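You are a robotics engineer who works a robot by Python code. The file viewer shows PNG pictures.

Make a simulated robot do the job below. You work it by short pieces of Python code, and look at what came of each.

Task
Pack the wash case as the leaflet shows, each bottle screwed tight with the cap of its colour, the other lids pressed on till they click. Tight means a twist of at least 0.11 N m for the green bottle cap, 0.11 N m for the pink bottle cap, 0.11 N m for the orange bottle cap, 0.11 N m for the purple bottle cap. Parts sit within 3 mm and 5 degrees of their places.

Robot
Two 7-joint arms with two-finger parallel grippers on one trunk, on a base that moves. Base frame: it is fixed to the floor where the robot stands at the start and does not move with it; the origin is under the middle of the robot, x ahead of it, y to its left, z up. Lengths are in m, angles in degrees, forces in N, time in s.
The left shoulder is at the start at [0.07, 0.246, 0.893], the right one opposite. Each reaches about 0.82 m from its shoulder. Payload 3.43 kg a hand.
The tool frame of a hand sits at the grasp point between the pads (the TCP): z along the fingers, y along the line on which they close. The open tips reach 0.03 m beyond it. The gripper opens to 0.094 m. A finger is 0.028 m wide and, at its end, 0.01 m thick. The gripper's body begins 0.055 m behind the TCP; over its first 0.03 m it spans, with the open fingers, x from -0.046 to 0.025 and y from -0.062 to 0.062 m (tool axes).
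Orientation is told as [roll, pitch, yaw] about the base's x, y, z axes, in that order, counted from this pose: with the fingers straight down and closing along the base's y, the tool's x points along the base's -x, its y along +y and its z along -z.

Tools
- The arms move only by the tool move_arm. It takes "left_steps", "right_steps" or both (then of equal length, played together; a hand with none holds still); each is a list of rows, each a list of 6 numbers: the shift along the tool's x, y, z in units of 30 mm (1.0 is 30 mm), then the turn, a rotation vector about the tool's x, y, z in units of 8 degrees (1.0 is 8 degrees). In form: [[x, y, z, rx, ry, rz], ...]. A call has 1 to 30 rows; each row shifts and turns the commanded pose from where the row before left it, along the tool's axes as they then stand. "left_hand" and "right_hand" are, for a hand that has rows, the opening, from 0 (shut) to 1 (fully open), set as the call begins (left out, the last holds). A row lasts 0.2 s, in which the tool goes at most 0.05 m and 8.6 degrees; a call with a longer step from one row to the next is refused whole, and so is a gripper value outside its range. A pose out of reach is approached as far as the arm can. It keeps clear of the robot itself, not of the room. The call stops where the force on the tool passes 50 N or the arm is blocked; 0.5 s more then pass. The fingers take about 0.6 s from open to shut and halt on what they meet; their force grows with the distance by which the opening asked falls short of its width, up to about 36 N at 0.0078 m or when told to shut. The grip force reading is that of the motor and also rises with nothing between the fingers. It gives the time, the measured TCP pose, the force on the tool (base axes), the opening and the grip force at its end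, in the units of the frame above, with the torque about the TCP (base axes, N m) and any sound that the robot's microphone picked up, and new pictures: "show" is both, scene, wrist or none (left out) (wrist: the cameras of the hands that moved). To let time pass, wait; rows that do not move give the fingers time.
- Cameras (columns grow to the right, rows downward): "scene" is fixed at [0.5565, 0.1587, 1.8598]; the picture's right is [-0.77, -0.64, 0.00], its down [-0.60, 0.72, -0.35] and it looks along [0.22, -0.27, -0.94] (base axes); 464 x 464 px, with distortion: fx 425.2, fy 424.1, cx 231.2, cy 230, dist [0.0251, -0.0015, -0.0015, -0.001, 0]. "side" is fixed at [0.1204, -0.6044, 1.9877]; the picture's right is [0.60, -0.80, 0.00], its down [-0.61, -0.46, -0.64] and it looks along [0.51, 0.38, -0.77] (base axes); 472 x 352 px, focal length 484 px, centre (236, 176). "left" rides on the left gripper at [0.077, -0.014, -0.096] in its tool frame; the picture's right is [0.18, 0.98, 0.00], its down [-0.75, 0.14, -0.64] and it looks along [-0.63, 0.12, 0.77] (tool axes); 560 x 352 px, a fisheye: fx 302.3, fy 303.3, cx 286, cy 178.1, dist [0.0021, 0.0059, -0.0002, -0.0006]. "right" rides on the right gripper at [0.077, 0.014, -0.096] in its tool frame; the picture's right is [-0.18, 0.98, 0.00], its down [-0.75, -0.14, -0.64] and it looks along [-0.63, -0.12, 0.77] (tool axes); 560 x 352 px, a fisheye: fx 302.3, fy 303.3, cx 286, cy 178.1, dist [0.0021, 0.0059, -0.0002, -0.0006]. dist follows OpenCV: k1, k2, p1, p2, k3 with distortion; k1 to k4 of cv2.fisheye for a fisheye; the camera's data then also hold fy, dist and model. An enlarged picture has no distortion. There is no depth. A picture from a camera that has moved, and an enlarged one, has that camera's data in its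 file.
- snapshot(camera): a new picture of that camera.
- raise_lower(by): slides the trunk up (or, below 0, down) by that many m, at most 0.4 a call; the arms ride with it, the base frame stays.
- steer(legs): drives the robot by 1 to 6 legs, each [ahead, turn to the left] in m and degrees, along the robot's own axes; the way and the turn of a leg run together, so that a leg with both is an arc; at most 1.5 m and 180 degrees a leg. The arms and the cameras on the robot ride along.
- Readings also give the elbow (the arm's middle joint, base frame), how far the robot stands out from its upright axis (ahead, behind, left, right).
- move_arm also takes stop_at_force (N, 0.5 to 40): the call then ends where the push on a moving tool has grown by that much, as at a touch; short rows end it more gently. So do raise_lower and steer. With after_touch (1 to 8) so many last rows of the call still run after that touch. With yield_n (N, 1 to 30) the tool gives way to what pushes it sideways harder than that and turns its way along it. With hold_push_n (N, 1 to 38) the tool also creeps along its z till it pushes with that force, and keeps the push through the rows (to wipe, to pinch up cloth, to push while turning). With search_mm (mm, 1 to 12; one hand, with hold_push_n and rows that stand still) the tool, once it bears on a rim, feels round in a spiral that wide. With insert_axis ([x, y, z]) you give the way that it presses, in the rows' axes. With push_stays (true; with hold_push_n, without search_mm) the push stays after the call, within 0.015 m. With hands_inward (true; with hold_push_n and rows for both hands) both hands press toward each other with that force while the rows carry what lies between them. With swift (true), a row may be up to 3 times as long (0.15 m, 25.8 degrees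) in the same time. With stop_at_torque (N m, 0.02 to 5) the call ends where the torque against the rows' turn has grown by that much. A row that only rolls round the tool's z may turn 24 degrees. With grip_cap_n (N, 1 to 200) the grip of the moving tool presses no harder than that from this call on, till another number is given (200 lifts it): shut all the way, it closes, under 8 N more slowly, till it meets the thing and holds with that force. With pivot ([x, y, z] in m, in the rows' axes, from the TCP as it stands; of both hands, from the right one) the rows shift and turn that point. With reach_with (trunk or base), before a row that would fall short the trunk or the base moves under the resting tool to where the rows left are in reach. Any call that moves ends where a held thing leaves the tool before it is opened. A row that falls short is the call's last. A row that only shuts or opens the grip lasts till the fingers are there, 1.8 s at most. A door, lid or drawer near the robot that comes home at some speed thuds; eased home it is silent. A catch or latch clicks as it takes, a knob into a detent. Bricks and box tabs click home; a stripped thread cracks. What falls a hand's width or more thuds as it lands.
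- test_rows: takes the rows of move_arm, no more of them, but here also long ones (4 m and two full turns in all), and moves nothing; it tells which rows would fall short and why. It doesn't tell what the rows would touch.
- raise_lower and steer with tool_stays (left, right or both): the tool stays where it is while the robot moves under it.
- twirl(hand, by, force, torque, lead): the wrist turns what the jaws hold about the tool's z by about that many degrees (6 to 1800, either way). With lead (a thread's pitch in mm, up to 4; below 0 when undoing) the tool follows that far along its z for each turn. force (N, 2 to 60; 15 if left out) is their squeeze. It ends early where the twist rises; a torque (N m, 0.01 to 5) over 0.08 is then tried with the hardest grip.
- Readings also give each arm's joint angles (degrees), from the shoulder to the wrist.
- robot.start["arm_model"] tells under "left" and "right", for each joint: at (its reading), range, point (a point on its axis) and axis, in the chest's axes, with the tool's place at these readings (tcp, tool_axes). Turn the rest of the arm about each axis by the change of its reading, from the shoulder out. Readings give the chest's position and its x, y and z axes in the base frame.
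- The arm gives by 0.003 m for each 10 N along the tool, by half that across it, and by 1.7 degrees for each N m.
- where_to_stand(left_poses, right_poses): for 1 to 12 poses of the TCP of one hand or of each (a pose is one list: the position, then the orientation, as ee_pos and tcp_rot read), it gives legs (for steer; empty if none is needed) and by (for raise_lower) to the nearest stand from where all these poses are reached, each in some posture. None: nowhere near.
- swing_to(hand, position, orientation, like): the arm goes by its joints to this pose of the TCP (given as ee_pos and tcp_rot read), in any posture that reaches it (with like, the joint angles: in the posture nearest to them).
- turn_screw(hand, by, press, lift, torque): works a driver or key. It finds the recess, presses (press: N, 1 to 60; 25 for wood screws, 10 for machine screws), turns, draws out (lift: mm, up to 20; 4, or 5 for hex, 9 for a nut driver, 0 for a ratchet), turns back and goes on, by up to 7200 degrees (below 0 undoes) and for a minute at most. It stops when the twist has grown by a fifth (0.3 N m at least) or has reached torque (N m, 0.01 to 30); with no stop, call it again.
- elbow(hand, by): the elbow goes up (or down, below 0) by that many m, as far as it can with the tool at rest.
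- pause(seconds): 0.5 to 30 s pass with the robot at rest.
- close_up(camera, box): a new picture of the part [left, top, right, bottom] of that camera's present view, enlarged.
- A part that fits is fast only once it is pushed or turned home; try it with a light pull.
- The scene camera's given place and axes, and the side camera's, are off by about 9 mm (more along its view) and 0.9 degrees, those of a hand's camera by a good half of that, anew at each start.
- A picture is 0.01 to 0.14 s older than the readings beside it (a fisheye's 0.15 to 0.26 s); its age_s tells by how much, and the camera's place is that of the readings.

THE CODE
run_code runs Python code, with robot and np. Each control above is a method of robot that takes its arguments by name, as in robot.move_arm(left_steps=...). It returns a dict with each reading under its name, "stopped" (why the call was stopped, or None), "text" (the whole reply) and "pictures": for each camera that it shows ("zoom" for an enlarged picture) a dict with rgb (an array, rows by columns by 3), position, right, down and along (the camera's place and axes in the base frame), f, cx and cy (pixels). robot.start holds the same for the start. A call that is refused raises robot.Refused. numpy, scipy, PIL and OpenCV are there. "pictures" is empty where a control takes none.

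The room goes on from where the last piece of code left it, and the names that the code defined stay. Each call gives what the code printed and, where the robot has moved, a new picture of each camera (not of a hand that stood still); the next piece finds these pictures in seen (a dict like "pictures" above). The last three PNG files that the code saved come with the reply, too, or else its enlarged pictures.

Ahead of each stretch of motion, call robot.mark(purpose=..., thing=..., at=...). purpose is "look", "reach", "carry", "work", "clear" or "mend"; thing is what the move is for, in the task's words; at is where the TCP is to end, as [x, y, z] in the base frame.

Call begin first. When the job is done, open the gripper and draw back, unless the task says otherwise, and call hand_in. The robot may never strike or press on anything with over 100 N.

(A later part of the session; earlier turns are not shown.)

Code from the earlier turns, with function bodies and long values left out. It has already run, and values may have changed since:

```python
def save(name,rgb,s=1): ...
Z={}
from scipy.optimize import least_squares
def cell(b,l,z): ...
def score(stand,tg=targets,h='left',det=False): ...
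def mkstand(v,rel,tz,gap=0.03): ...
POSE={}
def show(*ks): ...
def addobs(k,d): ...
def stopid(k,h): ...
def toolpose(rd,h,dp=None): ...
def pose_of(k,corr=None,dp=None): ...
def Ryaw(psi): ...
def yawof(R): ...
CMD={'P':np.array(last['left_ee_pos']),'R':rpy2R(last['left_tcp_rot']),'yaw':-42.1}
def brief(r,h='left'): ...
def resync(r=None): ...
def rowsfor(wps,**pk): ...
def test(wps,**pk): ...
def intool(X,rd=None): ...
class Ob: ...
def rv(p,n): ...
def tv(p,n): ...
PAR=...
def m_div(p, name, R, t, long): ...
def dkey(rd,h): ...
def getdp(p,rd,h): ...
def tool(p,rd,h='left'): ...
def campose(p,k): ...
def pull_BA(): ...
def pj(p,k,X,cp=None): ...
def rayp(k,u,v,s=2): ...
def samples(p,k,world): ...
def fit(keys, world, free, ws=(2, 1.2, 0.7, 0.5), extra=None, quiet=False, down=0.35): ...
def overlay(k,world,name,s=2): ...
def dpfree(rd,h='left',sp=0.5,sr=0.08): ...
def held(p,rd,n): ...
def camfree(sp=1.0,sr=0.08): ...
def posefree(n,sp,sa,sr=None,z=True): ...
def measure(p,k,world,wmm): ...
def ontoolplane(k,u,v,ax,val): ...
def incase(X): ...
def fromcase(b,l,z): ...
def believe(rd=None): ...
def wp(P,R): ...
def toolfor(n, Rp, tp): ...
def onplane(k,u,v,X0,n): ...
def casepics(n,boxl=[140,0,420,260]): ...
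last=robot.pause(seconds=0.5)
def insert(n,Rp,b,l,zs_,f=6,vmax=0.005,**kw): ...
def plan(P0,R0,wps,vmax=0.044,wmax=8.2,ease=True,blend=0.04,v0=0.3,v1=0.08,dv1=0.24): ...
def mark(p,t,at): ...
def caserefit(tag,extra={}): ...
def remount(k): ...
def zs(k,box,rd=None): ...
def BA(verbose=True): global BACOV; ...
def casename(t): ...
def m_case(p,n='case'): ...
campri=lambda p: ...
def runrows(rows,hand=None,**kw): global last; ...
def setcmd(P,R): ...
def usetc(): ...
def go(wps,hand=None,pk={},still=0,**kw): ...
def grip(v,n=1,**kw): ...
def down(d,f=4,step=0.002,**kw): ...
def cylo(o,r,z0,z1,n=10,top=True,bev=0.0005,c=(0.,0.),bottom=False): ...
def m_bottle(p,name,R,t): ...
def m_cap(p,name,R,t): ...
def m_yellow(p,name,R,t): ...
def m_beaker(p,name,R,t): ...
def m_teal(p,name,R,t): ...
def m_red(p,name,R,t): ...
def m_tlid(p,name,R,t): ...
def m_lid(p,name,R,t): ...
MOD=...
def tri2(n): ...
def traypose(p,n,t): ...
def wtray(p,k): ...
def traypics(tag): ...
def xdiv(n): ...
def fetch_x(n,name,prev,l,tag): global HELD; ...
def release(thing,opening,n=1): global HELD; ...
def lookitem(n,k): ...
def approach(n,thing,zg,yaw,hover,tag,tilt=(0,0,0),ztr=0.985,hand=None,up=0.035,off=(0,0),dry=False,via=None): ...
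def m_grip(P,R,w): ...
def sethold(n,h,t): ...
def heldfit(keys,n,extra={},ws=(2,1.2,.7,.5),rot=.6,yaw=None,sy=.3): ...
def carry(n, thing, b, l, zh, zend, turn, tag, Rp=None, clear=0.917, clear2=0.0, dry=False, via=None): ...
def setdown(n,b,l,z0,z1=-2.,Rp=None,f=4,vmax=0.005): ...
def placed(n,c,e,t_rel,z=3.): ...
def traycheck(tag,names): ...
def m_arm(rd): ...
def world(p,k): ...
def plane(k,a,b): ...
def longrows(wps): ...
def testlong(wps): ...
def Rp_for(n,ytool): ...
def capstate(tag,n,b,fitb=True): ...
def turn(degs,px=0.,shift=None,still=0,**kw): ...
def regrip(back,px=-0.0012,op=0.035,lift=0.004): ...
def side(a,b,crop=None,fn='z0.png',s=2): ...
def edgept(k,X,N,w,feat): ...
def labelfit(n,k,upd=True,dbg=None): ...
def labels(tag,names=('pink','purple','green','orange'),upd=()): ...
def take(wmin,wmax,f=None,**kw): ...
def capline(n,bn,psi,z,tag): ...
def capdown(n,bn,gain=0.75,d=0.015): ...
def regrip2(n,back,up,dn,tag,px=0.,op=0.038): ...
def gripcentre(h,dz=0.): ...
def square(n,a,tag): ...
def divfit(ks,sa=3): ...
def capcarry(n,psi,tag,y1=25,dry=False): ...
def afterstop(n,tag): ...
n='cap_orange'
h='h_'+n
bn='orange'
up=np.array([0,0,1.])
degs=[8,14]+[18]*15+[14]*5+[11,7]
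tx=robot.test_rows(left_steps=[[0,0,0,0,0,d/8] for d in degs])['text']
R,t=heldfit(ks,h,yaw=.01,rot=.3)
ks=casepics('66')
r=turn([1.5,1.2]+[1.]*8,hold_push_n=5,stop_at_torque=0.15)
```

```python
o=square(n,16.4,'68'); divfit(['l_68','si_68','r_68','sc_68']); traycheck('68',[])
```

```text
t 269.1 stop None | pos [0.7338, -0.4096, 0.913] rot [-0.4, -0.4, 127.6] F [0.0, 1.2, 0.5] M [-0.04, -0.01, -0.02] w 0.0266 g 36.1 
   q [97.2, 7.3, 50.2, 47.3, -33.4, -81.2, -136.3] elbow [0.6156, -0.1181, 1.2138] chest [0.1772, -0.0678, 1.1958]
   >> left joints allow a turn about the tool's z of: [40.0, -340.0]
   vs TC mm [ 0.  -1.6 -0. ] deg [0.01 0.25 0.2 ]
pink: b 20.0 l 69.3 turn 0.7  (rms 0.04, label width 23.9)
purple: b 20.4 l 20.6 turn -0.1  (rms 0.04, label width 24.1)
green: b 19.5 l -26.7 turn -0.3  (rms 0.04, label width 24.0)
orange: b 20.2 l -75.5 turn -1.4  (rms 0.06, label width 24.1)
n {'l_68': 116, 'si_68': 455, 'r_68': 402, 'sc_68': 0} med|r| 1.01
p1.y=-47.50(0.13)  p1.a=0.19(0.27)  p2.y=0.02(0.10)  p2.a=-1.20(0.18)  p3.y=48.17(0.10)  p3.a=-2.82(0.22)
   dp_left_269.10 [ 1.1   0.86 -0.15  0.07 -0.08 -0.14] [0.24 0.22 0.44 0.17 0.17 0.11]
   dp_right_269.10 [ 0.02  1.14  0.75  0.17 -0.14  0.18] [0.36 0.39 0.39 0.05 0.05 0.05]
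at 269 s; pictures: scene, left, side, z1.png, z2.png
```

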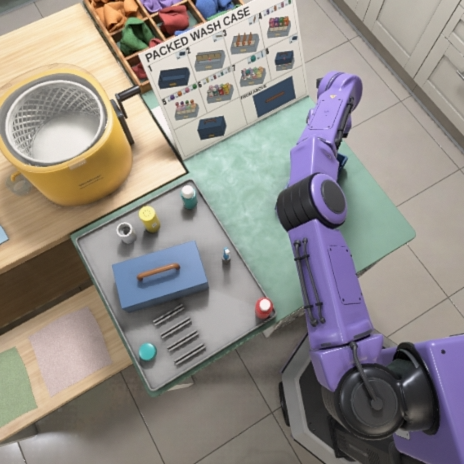

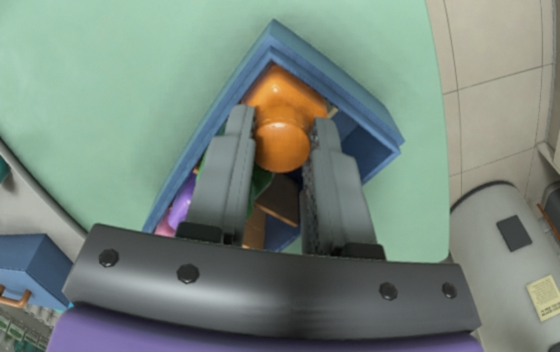

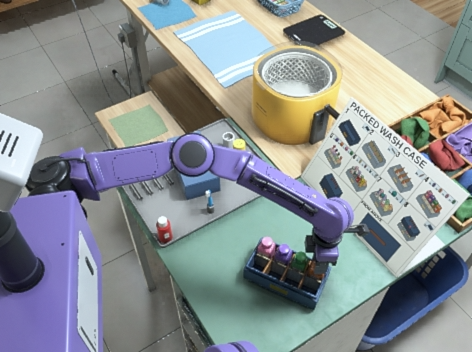

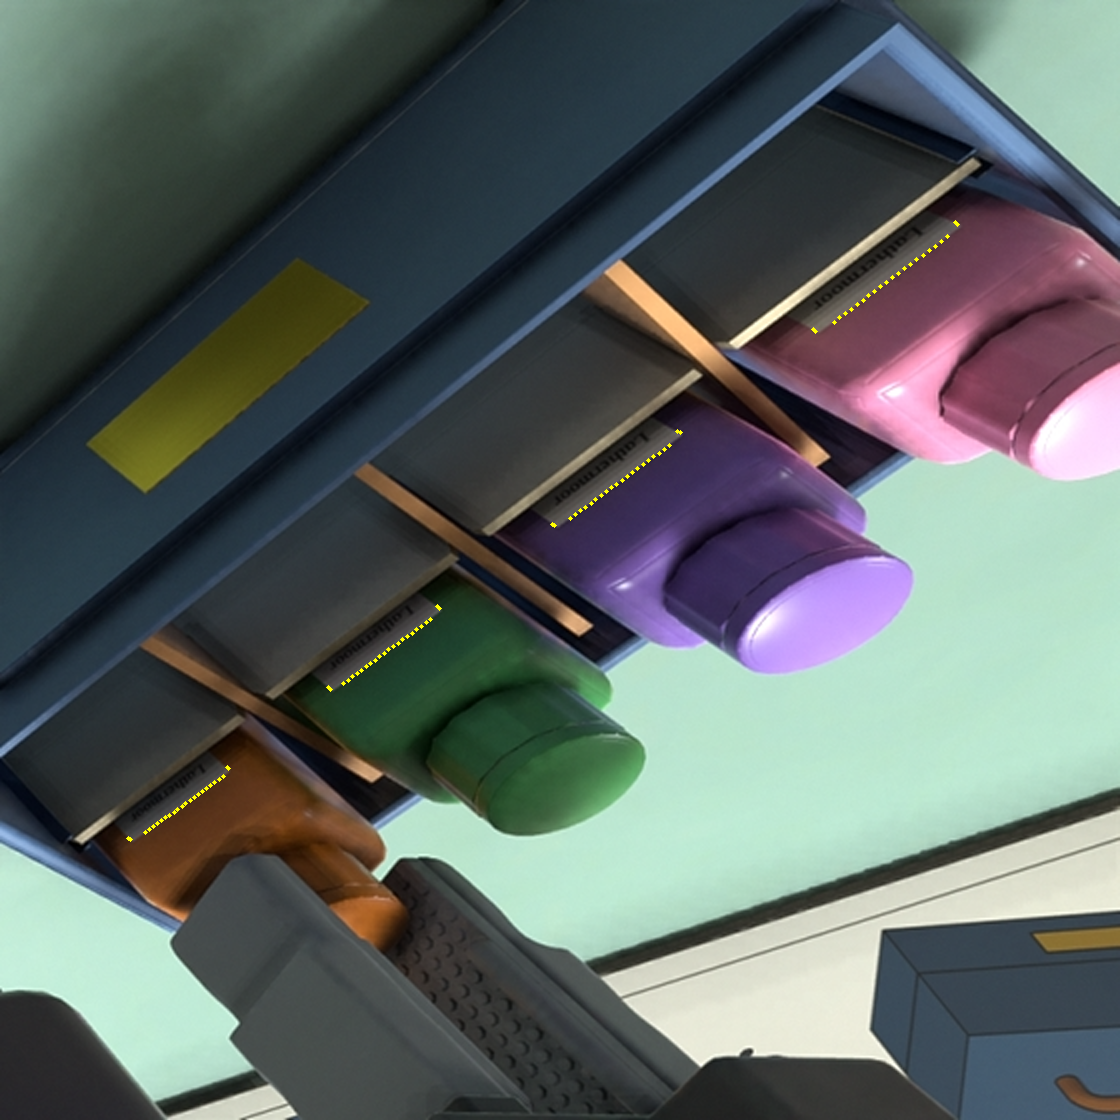

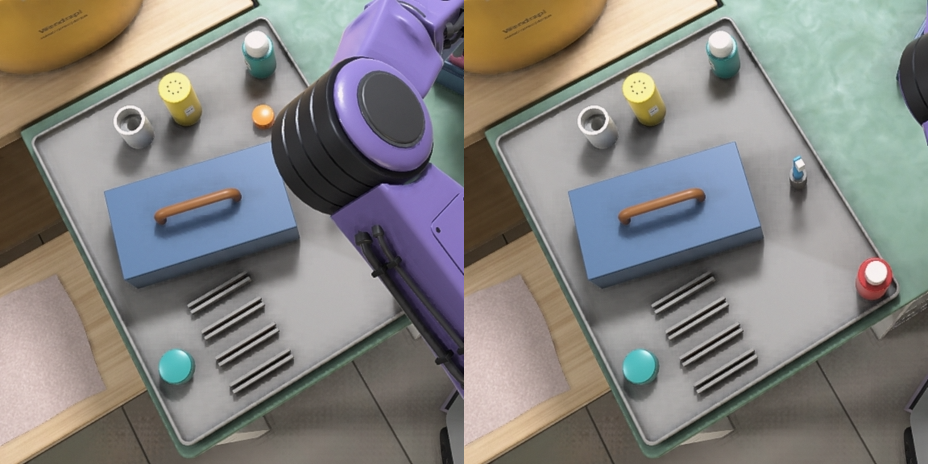

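```python
PAR['c_orange.x'],PAR['c_orange.y']=24.6,-72.6
for b_ in('pink','purple','green','orange'): labelfit(b_,'r_68L')
zs('sc_68s6',[198,66,240,108]); zs('sc_68s7',[232,50,274,92]); zs('si_68s',[372,132,432,192]); show('sc_68s6','sc_68s7','si_68s')
print({k:round(v,2) for k,v in PAR.items() if k.startswith(('t_','tray'))}); print(list(MOD))
```

```text
pink: b 24.6 l 72.7 turn 0.8  (rms 0.05, label width 24.1)
purple: b 25.0 l 23.5 turn -0.0  (rms 0.06, label width 24.3)
green: b 24.1 l -24.1 turn -0.2  (rms 0.03, label width 24.1)
orange: b 24.8 l -73.2 turn -0.9  (rms 0.05, label width 24.2)
{'tray.z': 805.33, 't_purple.x': 1033.17, 't_purple.y': 124.05, 't_purple.a': 89.01, 't_orange.x': 799.94, 't_orange.y': -59.88, 't_orange.a': 287.91, 't_pink.x': 711.71, 't_pink.y': 71.28, 't_pink.a': 246.2, 't_green.x': 669.22, 't_green.y': 18.57, 't_green.a': 133.04, 't_cap_pink.x': 925.24, 't_cap_pink.y': -49.0, 't_cap_pink.a': 0, 't_cap_purple.x': 866.69, 't_cap_purple.y': -102.96, 't_cap_purple.a': 0, 't_cap_orange.x': 867.72, 't_cap_orange.y': -49.65, 't_cap_orange.a': 0, 't_cap_green.x': 662.4, 't_cap_green.y': 90.43, 't_cap_green.a': 0, 't_yellow.x': 951.56, 't_yellow.y': 5.24, 't_yellow.a': 167.0, 't_beaker.x': 977.64, 't_beaker.y': 66.67, 't_beaker.a': 0, 't_teal.x': 919.44, 't_teal.y': -105.5, 't_teal.a': 78.6, 't_red.x': 594.97, 't_red.y': 0.74, 't_red.a': 240.8, 't_teal_lid.x': 743.96, 't_teal_lid.y': 246.79, 't_teal_lid.a': 0, 't_lid.x': 833.18, 't_lid.y': 95.16, 't_lid.a': -33.36, 't_c3.x': 763.55, 't_c3.y': 152.03, 't_c3.a': 69.91}
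['purple', 'orange', 'pink', 'green', 'cap_pink', 'cap_purple', 'cap_orange', 'cap_green', 'yellow', 'beaker', 'teal', 'red', 'teal_lid', 'lid', 'c3']
at 269 s; pictures: z0.png, z1.png, z2.png
```

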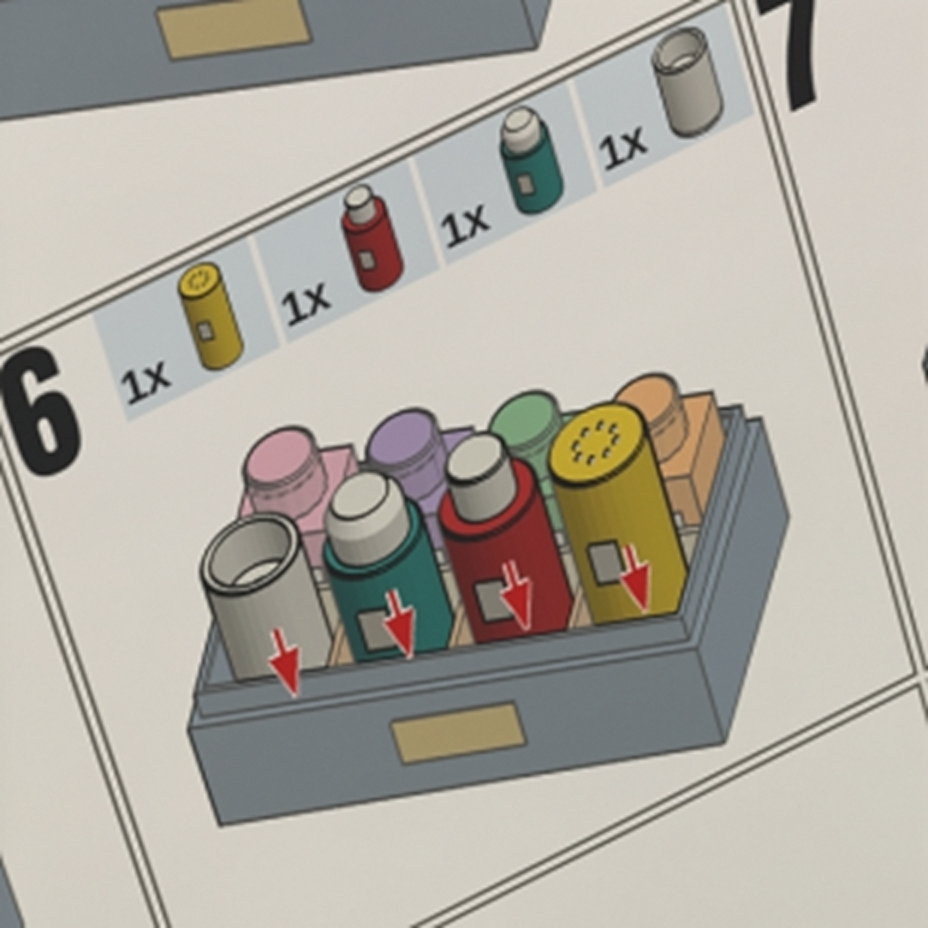

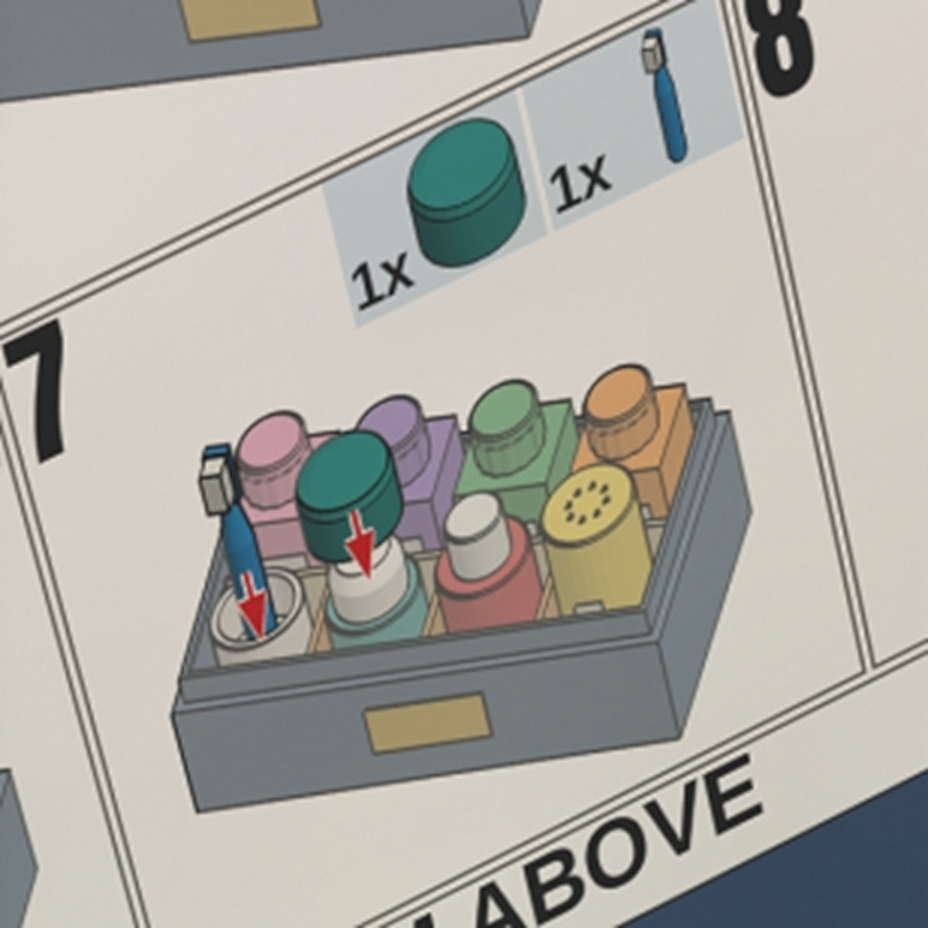

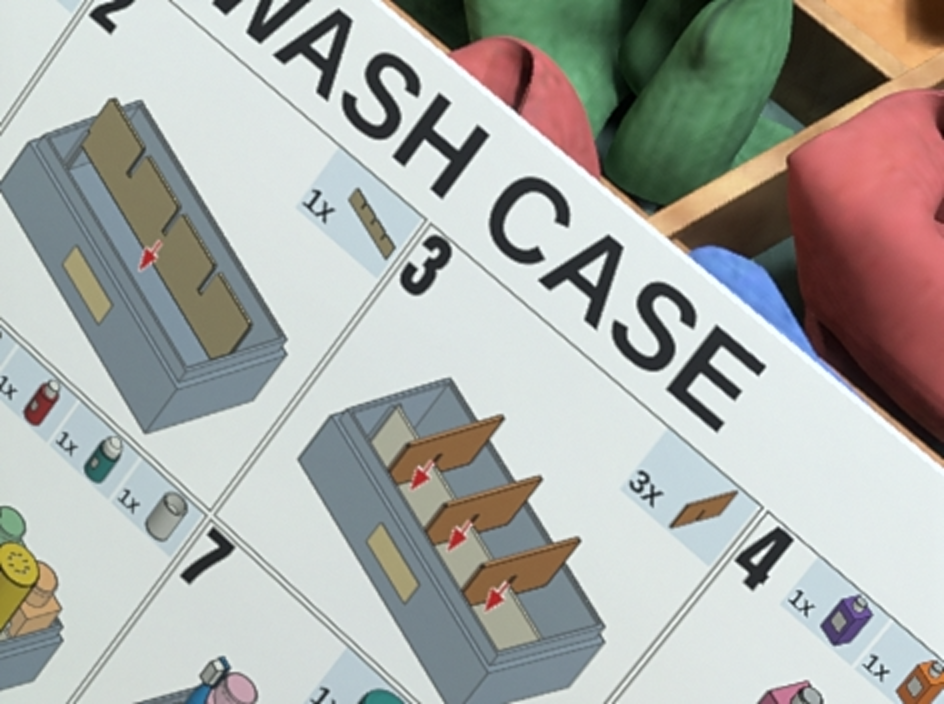

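```python
approach('beaker','beaker',0.0525,-135,0.018,'69',ztr=0.975,dry=True)
t_rel=release('orange bottle cap',0.052)
placed('cap_orange',[PAR['c_orange.x'],PAR['c_orange.y']],[0],t_rel,z=76.)
approach('beaker','beaker',0.0525,-135,0.018,'69',ztr=0.975)
def rfix(k):
    rd=POSE[k]; key=dkey(rd,'right'); fit([k],world,dpfree(rd,'right',1.,.25),ws=(6,4,3,2,1.2,.7,.5),quiet=True)
rfix('r_69a'); caserefit('69a'); o=labels('69',upd=('pink','purple','green','orange'))
zs('l_69z',[230,70,340,180]); save('z2.png',Z['l_69z']['rgb'],2)
```

```text
19 rows: every row is in reach
t 269.7 stop None | pos [0.7339, -0.4096, 0.9129] rot [-0.4, -0.4, 127.6] F [0.3, -0.1, -0.6] M [0.0, 0.02, 0.03] w 0.0518 g 0.0 
   q [97.2, 7.2, 50.2, 47.2, -33.4, -81.2, -136.4] elbow [0.6167, -0.1175, 1.2103] chest [0.1771, -0.0677, 1.1958]
   >> left joints allow a turn about the tool's z of: [40.0, -340.0]
   vs TC mm [ 0.1  0.  -0.1] deg [0.01 0.21 0.17]
t 273.9 stop None | pos [0.9753, 0.0698, 0.9053] rot [0.1, 0.0, -134.8] F [0.8, 0.1, -0.2] M [0.01, 0.0, -0.02] w 0.0518 g 0.0 
   q [110.9, 58.2, 23.0, 50.5, -25.5, -74.3, -97.3] elbow [0.6751, 0.137, 1.2296] chest [0.1752, -0.0666, 1.1969]
   >> left joints allow a turn about the tool's z of: [80.0, -300.0]
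   vs TC mm [-0.4  1.7 -0.5] deg [-0.07 -0.07  0.2 ]
   vs aim mm [-0.4  1.7 -0.5]
n {'l_69': 55} med|r| 0.25
t_beaker.x=979.11(0.18)  t_beaker.y=66.95(0.26)
   dp_left_273.90 [-0.   -0.    0.26  0.    0.   -0.  ] [0.01 0.01 0.38 0.01 0.01 0.01]
   moved by [1.4727 0.2797]
n {'sc_69a': 613, 'si_69a': 504, 'r_69a': 456} med|r| 0.86
case.x=697.30(0.04)  case.y=-341.34(0.05)  case.a=10.09(0.04)
   dp_right_273.90 [ 0.21  0.64  0.47  0.07 -0.12  0.12] [0.34 0.38 0.38 0.05 0.05 0.04]
pink: b 24.6 l 72.7 turn 0.8  (rms 0.04, label width 24.1)
purple: b 25.0 l 23.6 turn 0.3  (rms 0.04, label width 24.3)
green: b 24.0 l -24.2 turn -0.5  (rms 0.06, label width 24.1)
orange: b 24.3 l -73.3 turn -0.1  (rms 0.04, label width 24.2)
at 274 s; pictures: scene, left, side, z0.png, z1.png, z2.png
```

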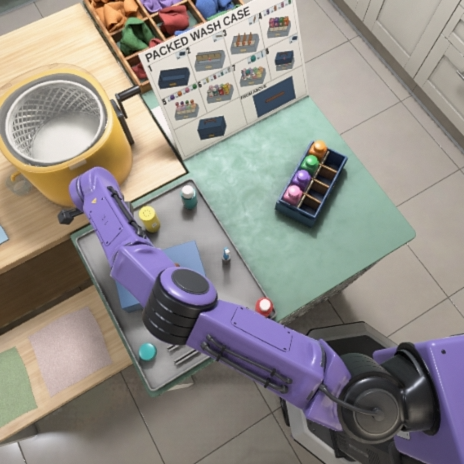

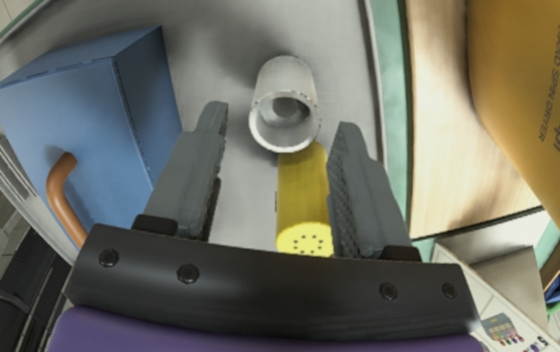

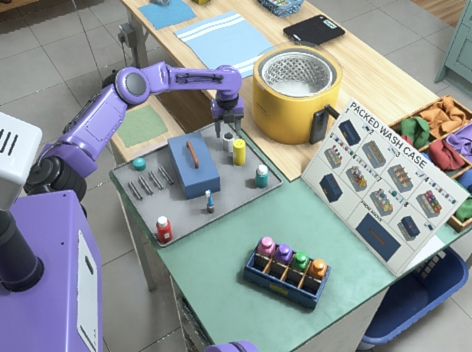

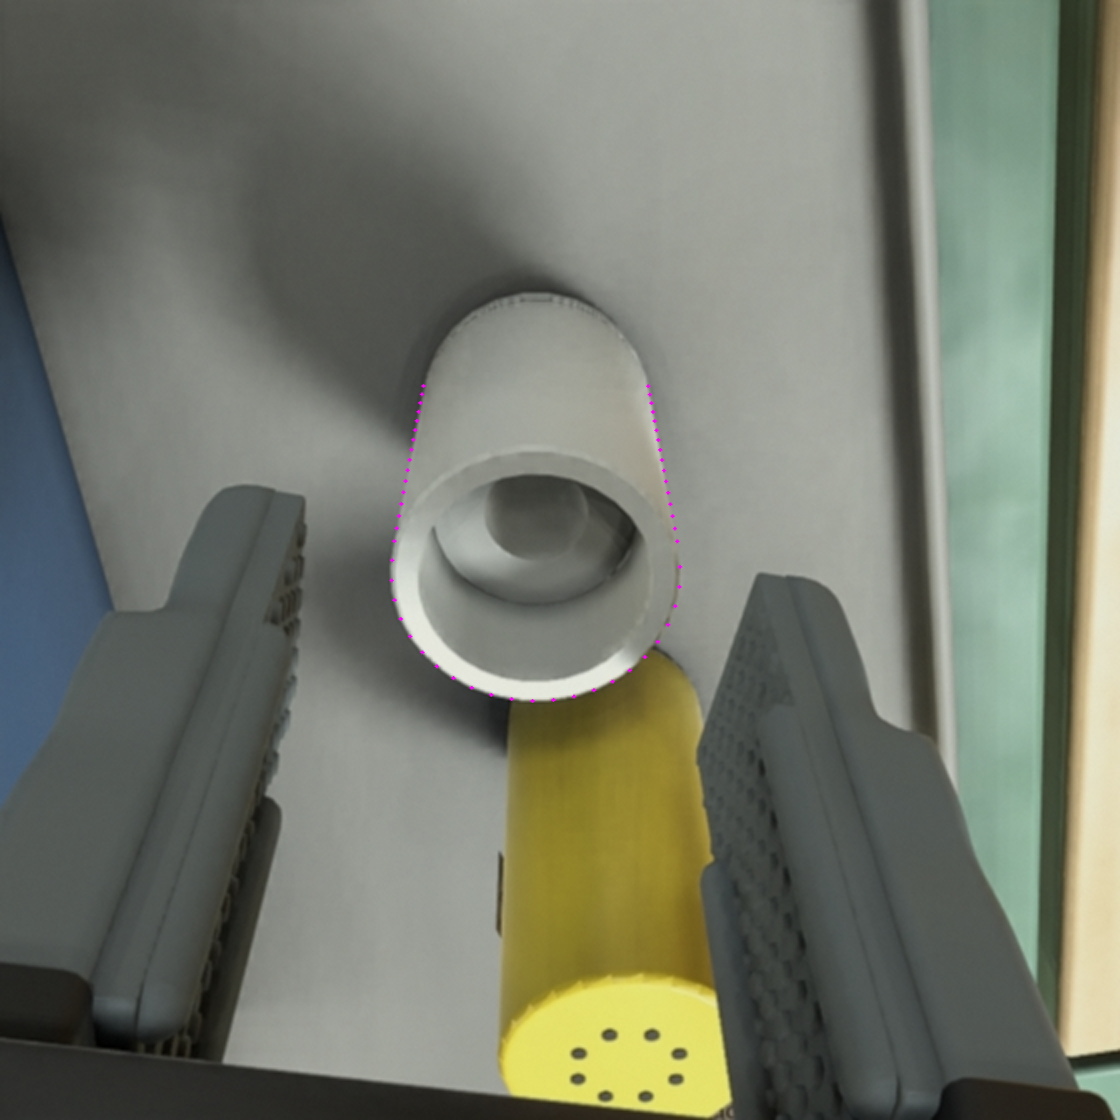

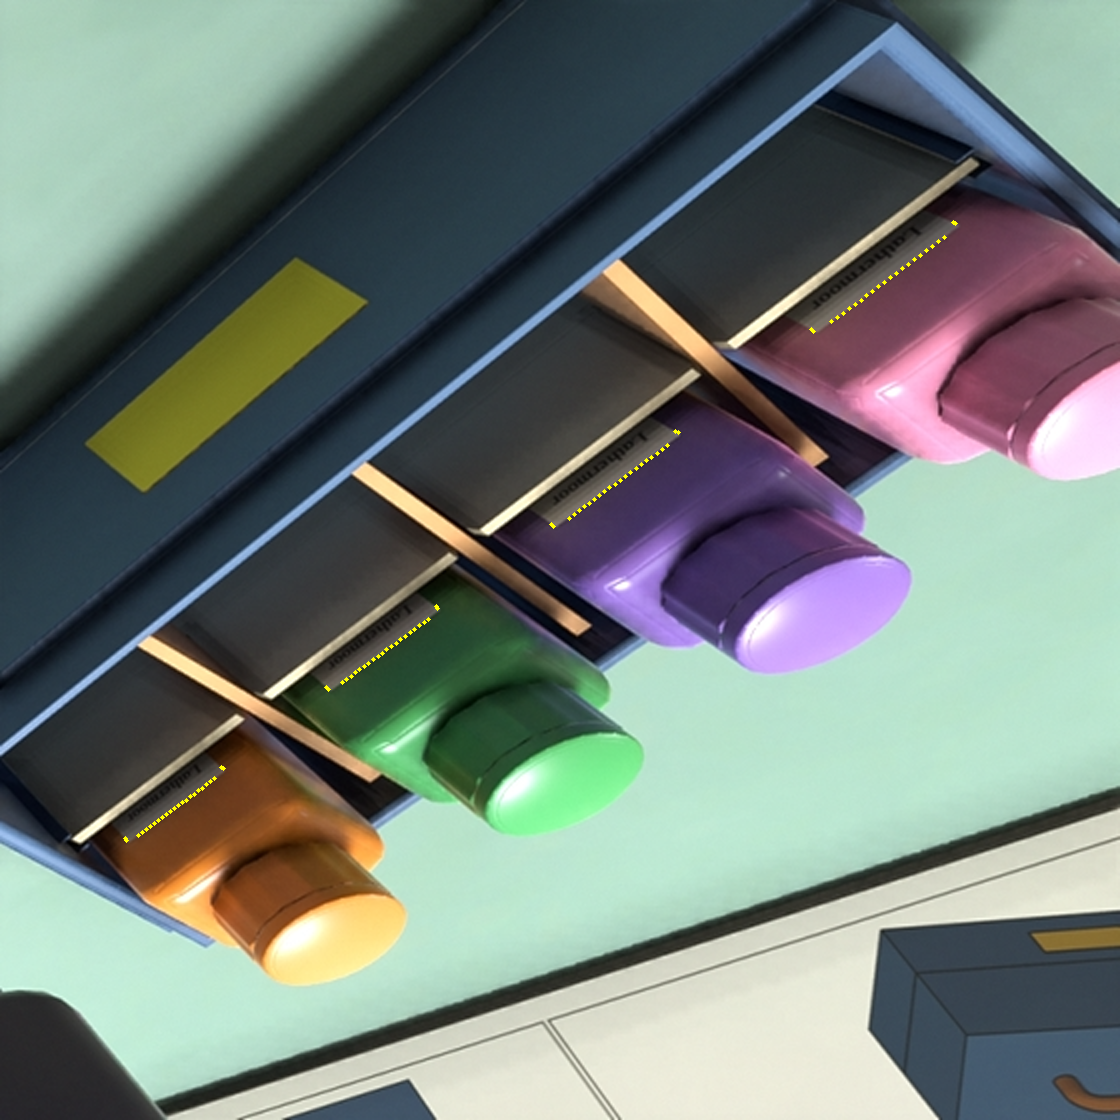

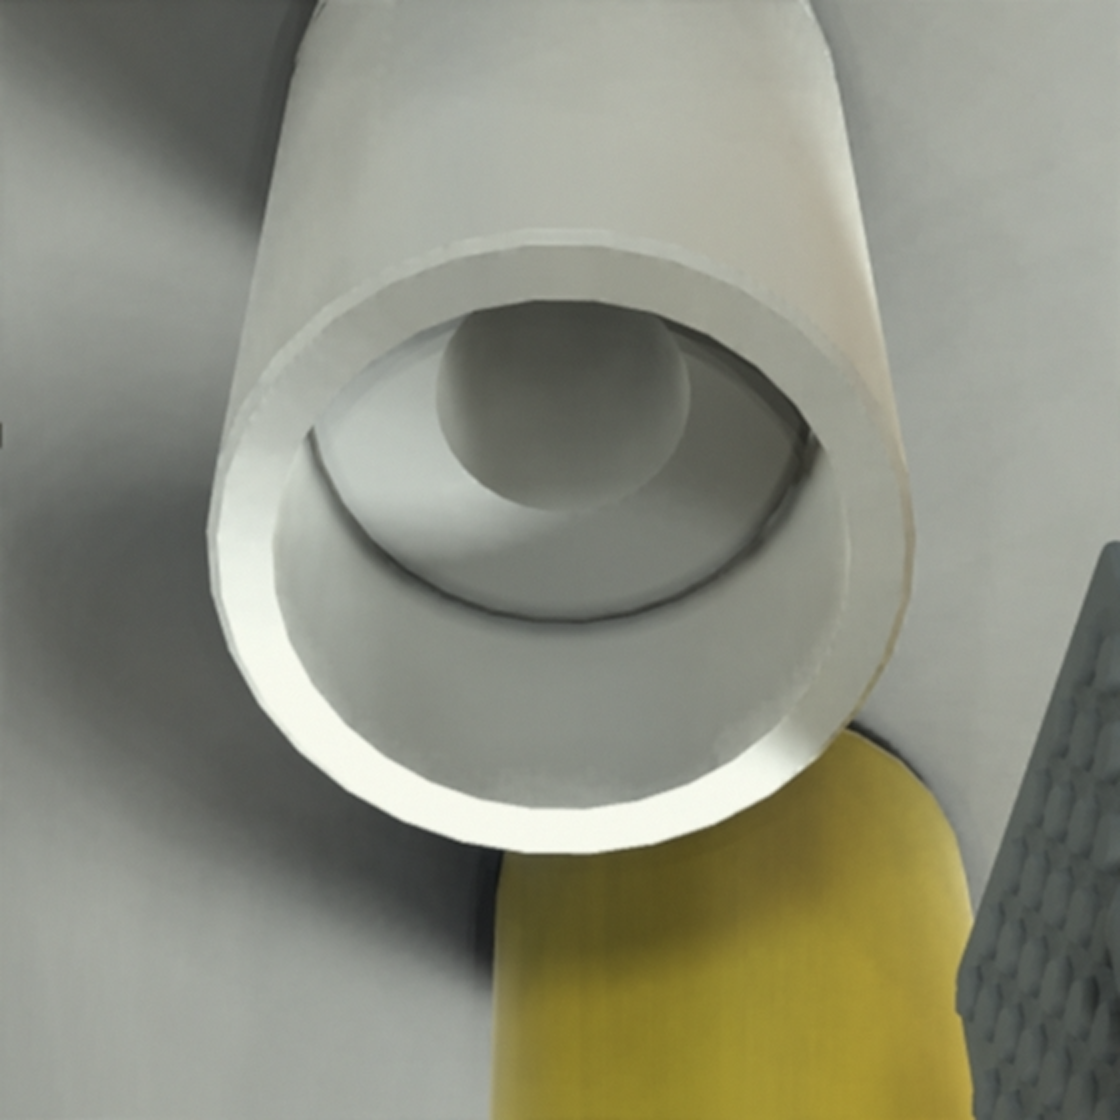

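```python
X=traypose(PAR,'beaker',last['time'])[1]
for nm,pts in dict(hole=[(436,395),(690,395),(565,510),(470,470),(660,465)],ring=[(310,430),(815,432),(560,622),(400,570),(720,575)],inner=[(275,560),(850,555),(560,808),(560,300)],outer=[(207,545),(914,540),(560,855)]).items():
    f=least_squares(lambda x:[np.linalg.norm(onplane('l_69z',u,v,X+[0,0,x[0]/1000],up)[:2]-X[:2])*1000-x[1] for u,v in pts],[40,10]); print(nm,f.x.round(1),np.abs(f.fun).max().round(2))
take(0.033,0.040)
n='beaker'; h='h_'+n
carry(n,'beaker',-24,72,66,3,-35,'70',Rp=Rp_for(n,-169.9),dry=True)
```

```text
hole [39.4  7.4] 0.11
ring [40. 15.] 0.07
inner [59.4 15.3] 0.06
outer [59.1 18.8] 0.14
t 275.1 stop None | pos [0.9757, 0.068, 0.8873] rot [0.1, 0.0, -134.8] F [0.1, 0.1, 0.1] M [0.05, 0.03, -0.03] w 0.0518 g 0.1 
   q [106.0, 56.8, 24.5, 47.7, -23.6, -72.5, -99.3] elbow [0.6748, 0.1268, 1.217] chest [0.1751, -0.0667, 1.1969]
   >> left joints allow a turn about the tool's z of: [80.0, -300.0]
   vs TC mm [-1.7  0.8 -0.6] deg [-0.13 -0.13  0.37]
   vs aim mm [-1.5 -0.3 -0.5]
t 276.1 stop None | pos [0.9756, 0.0682, 0.8872] rot [0.1, 0.0, -134.8] F [-0.7, 0.5, 0.3] M [0.01, 0.01, -0.01] w 0.0369 g 35.8 
   q [105.9, 56.8, 24.6, 47.6, -23.5, -72.6, -99.4] elbow [0.6748, 0.1268, 1.217] chest [0.1749, -0.0667, 1.1969]
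   >> left joints allow a turn about the tool's z of: [80.0, -300.0]
   vs TC mm [-1.2  0.7 -0.5] deg [-0.11 -0.11  0.31]
in hand [  1.2  -0.9 -81.9] [  0.1   0.  -45.1]
hover (array([ 0.6599, -0.2749,  0.95  ]), np.float64(-169.9), array([ 0.,  0., -0.]))
18 rows: every row is in reach
at 276 s; pictures: scene, left, side
```

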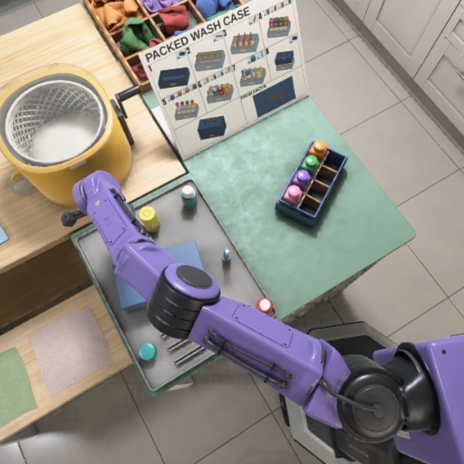

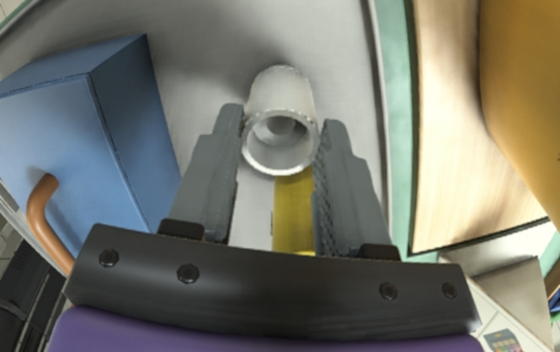

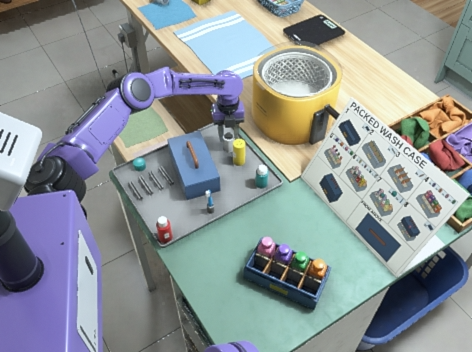

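```python
ks=carry(n,'beaker',-24,72,66,7,-35,'70',Rp=Rp_for(n,-169.9),clear=0.927)
rfix(ks[2]); R,t=heldfit(ks,h,yaw=.01,rot=1.); overlay(ks[0],world,'z0.png'); overlay(ks[1],world,'z1.png')
```

```text
hover (array([ 0.6599, -0.2749,  0.95  ]), np.float64(-169.9), array([ 0.,  0., -0.]))
t 280.2 stop None | pos [0.6583, -0.274, 0.9503] rot [0.0, 0.1, -169.8] F [0.2, -0.3, 0.3] M [-0.04, -0.01, 0.0] w 0.0369 g 36.7 
   q [126.0, 27.0, 35.4, 102.7, -43.2, -61.5, -61.7] elbow [0.6415, -0.0039, 1.3323] chest [0.1752, -0.0685, 1.1945]
   >> left joints allow a turn about the tool's z of: [130.0, -220.0]
   vs TC mm [-1.6  0.9  0.3] deg [ 0.02 -0.1   0.1 ]
   vs aim mm [-1.6  0.9  0.3]
n {'l_70': 291, 'si_70': 436, 'r_70': 409, 'sc_70': 0} med|r| 0.87
h_beaker.x=-0.01(0.50)  h_beaker.z=-81.63(0.29)  h_beaker.y=0.02(0.18)  h_beaker.a=-45.05(0.01)  h_beaker.rx=0.09(0.35)  h_beaker.ry=-0.87(0.72)
   dp_left_280.20 [ 0.46 -0.14 -0.36 -0.04  0.02 -0.02] [0.17 0.16 0.23 0.08 0.1  0.08]
   dp_right_280.20 [ 0.41  0.72  0.41  0.08 -0.13  0.13] [0.35 0.38 0.39 0.05 0.05 0.05]
held in case [-26.06  72.89  66.23] rot [-44.97  -0.94   0.06]
at 280 s; pictures: scene, left, side, z0.png, z1.png
```

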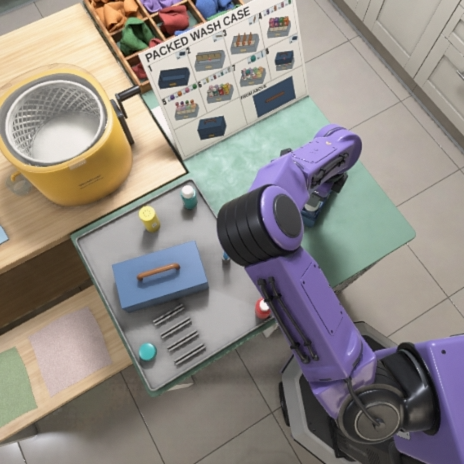

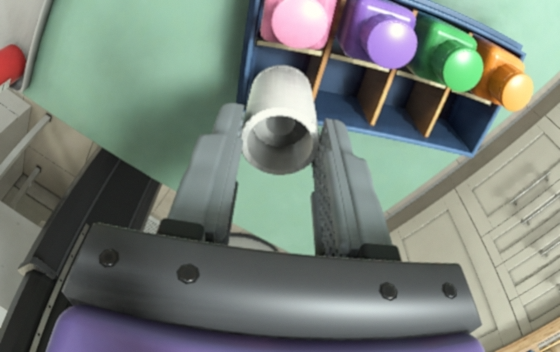

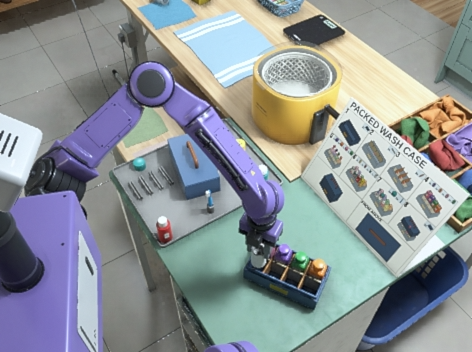

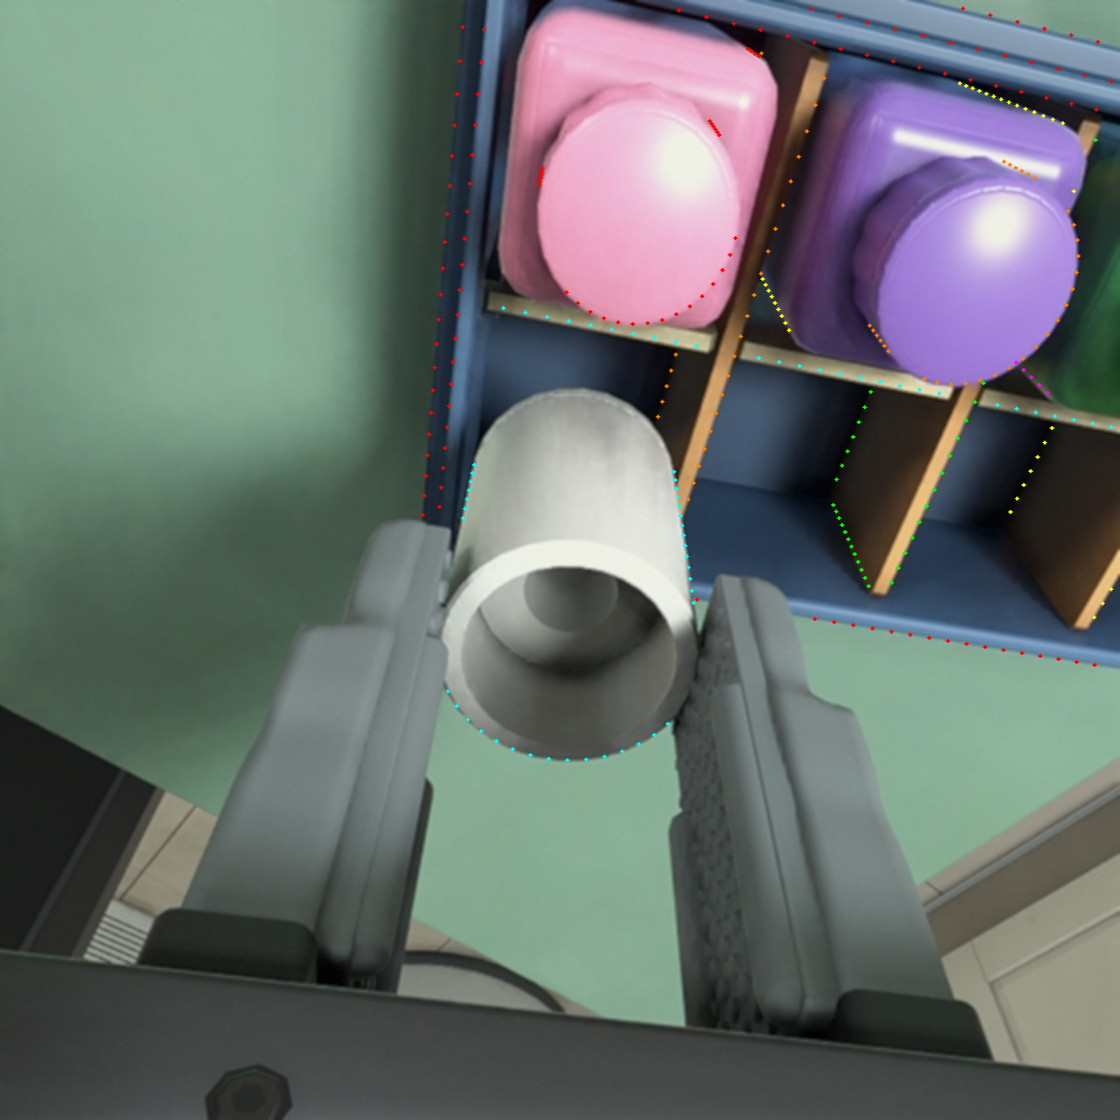

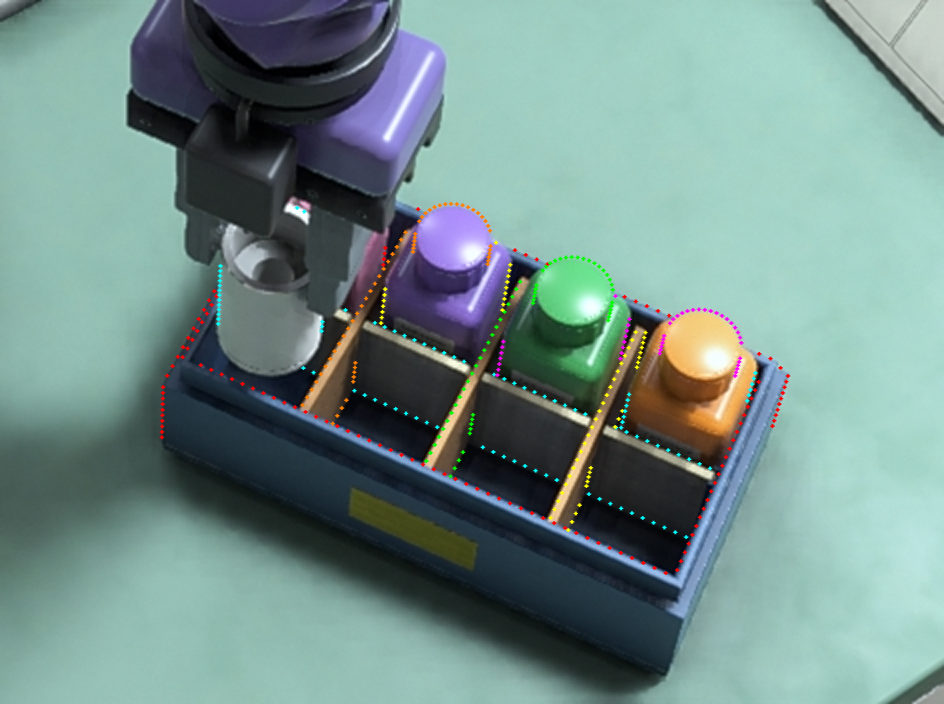

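```python
PAR[h+'.ry']=-0.3; PAR[h+'.x']=0.5; PAR[h+'.rx']=0.
Rp=Rp_for(n,-169.9)
c,e=setdown(n,-24,72,66,z1=8.6,Rp=Rp,f=3)
ks=casepics('71'); rfix(ks[2]); R,t=heldfit(ks,h,yaw=.01,rot=.4); overlay(ks[0],world,'z0.png'); show(ks[0],ks[2]) ; print('tips z',incase(tool(PAR,last)[0])[2]-30)
```

```text
t 283.5 stop None | pos [0.6614, -0.2734, 0.8921] rot [0.2, -0.4, -169.9] F [0.1, -0.2, 1.5] M [0.05, 0.0, 0.0] w 0.0369 g 36.0 
   q [118.5, 24.6, 33.4, 99.4, -48.6, -54.0, -63.2] elbow [0.6497, -0.0227, 1.3004] chest [0.1751, -0.0684, 1.1946]
   >> left joints allow a turn about the tool's z of: [120.0, -250.0]
   vs TC mm [-0.1  1.7 -0.3] deg [-0.24  0.    0.06]
   vs aim mm [ 0.4  1.3 -0.2]
   part in case [-23.5  72.9   8.4] [-45.    0.1  -0.2]
n {'l_71': 206, 'si_71': 360, 'r_71': 348, 'sc_71': 0} med|r| 0.8
h_beaker.x=0.16(0.36)  h_beaker.z=-80.69(0.26)  h_beaker.y=0.13(0.17)  h_beaker.a=-45.05(0.01)  h_beaker.rx=-0.09(0.29)  h_beaker.ry=-0.38(0.38)
   dp_left_283.50 [ 0.16 -0.18 -0.54  0.01  0.02  0.04] [0.08 0.1  0.17 0.08 0.09 0.08]
   dp_right_283.50 [ 0.37  0.68  0.39  0.08 -0.13  0.13] [0.36 0.39 0.39 0.05 0.05 0.05]
held in case [-23.74  72.85   8.8 ] rot [-45.     0.05  -0.28]
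tips z 59.48104098485676
at 284 s; pictures: scene, left, side, z0.png, z1.png
```

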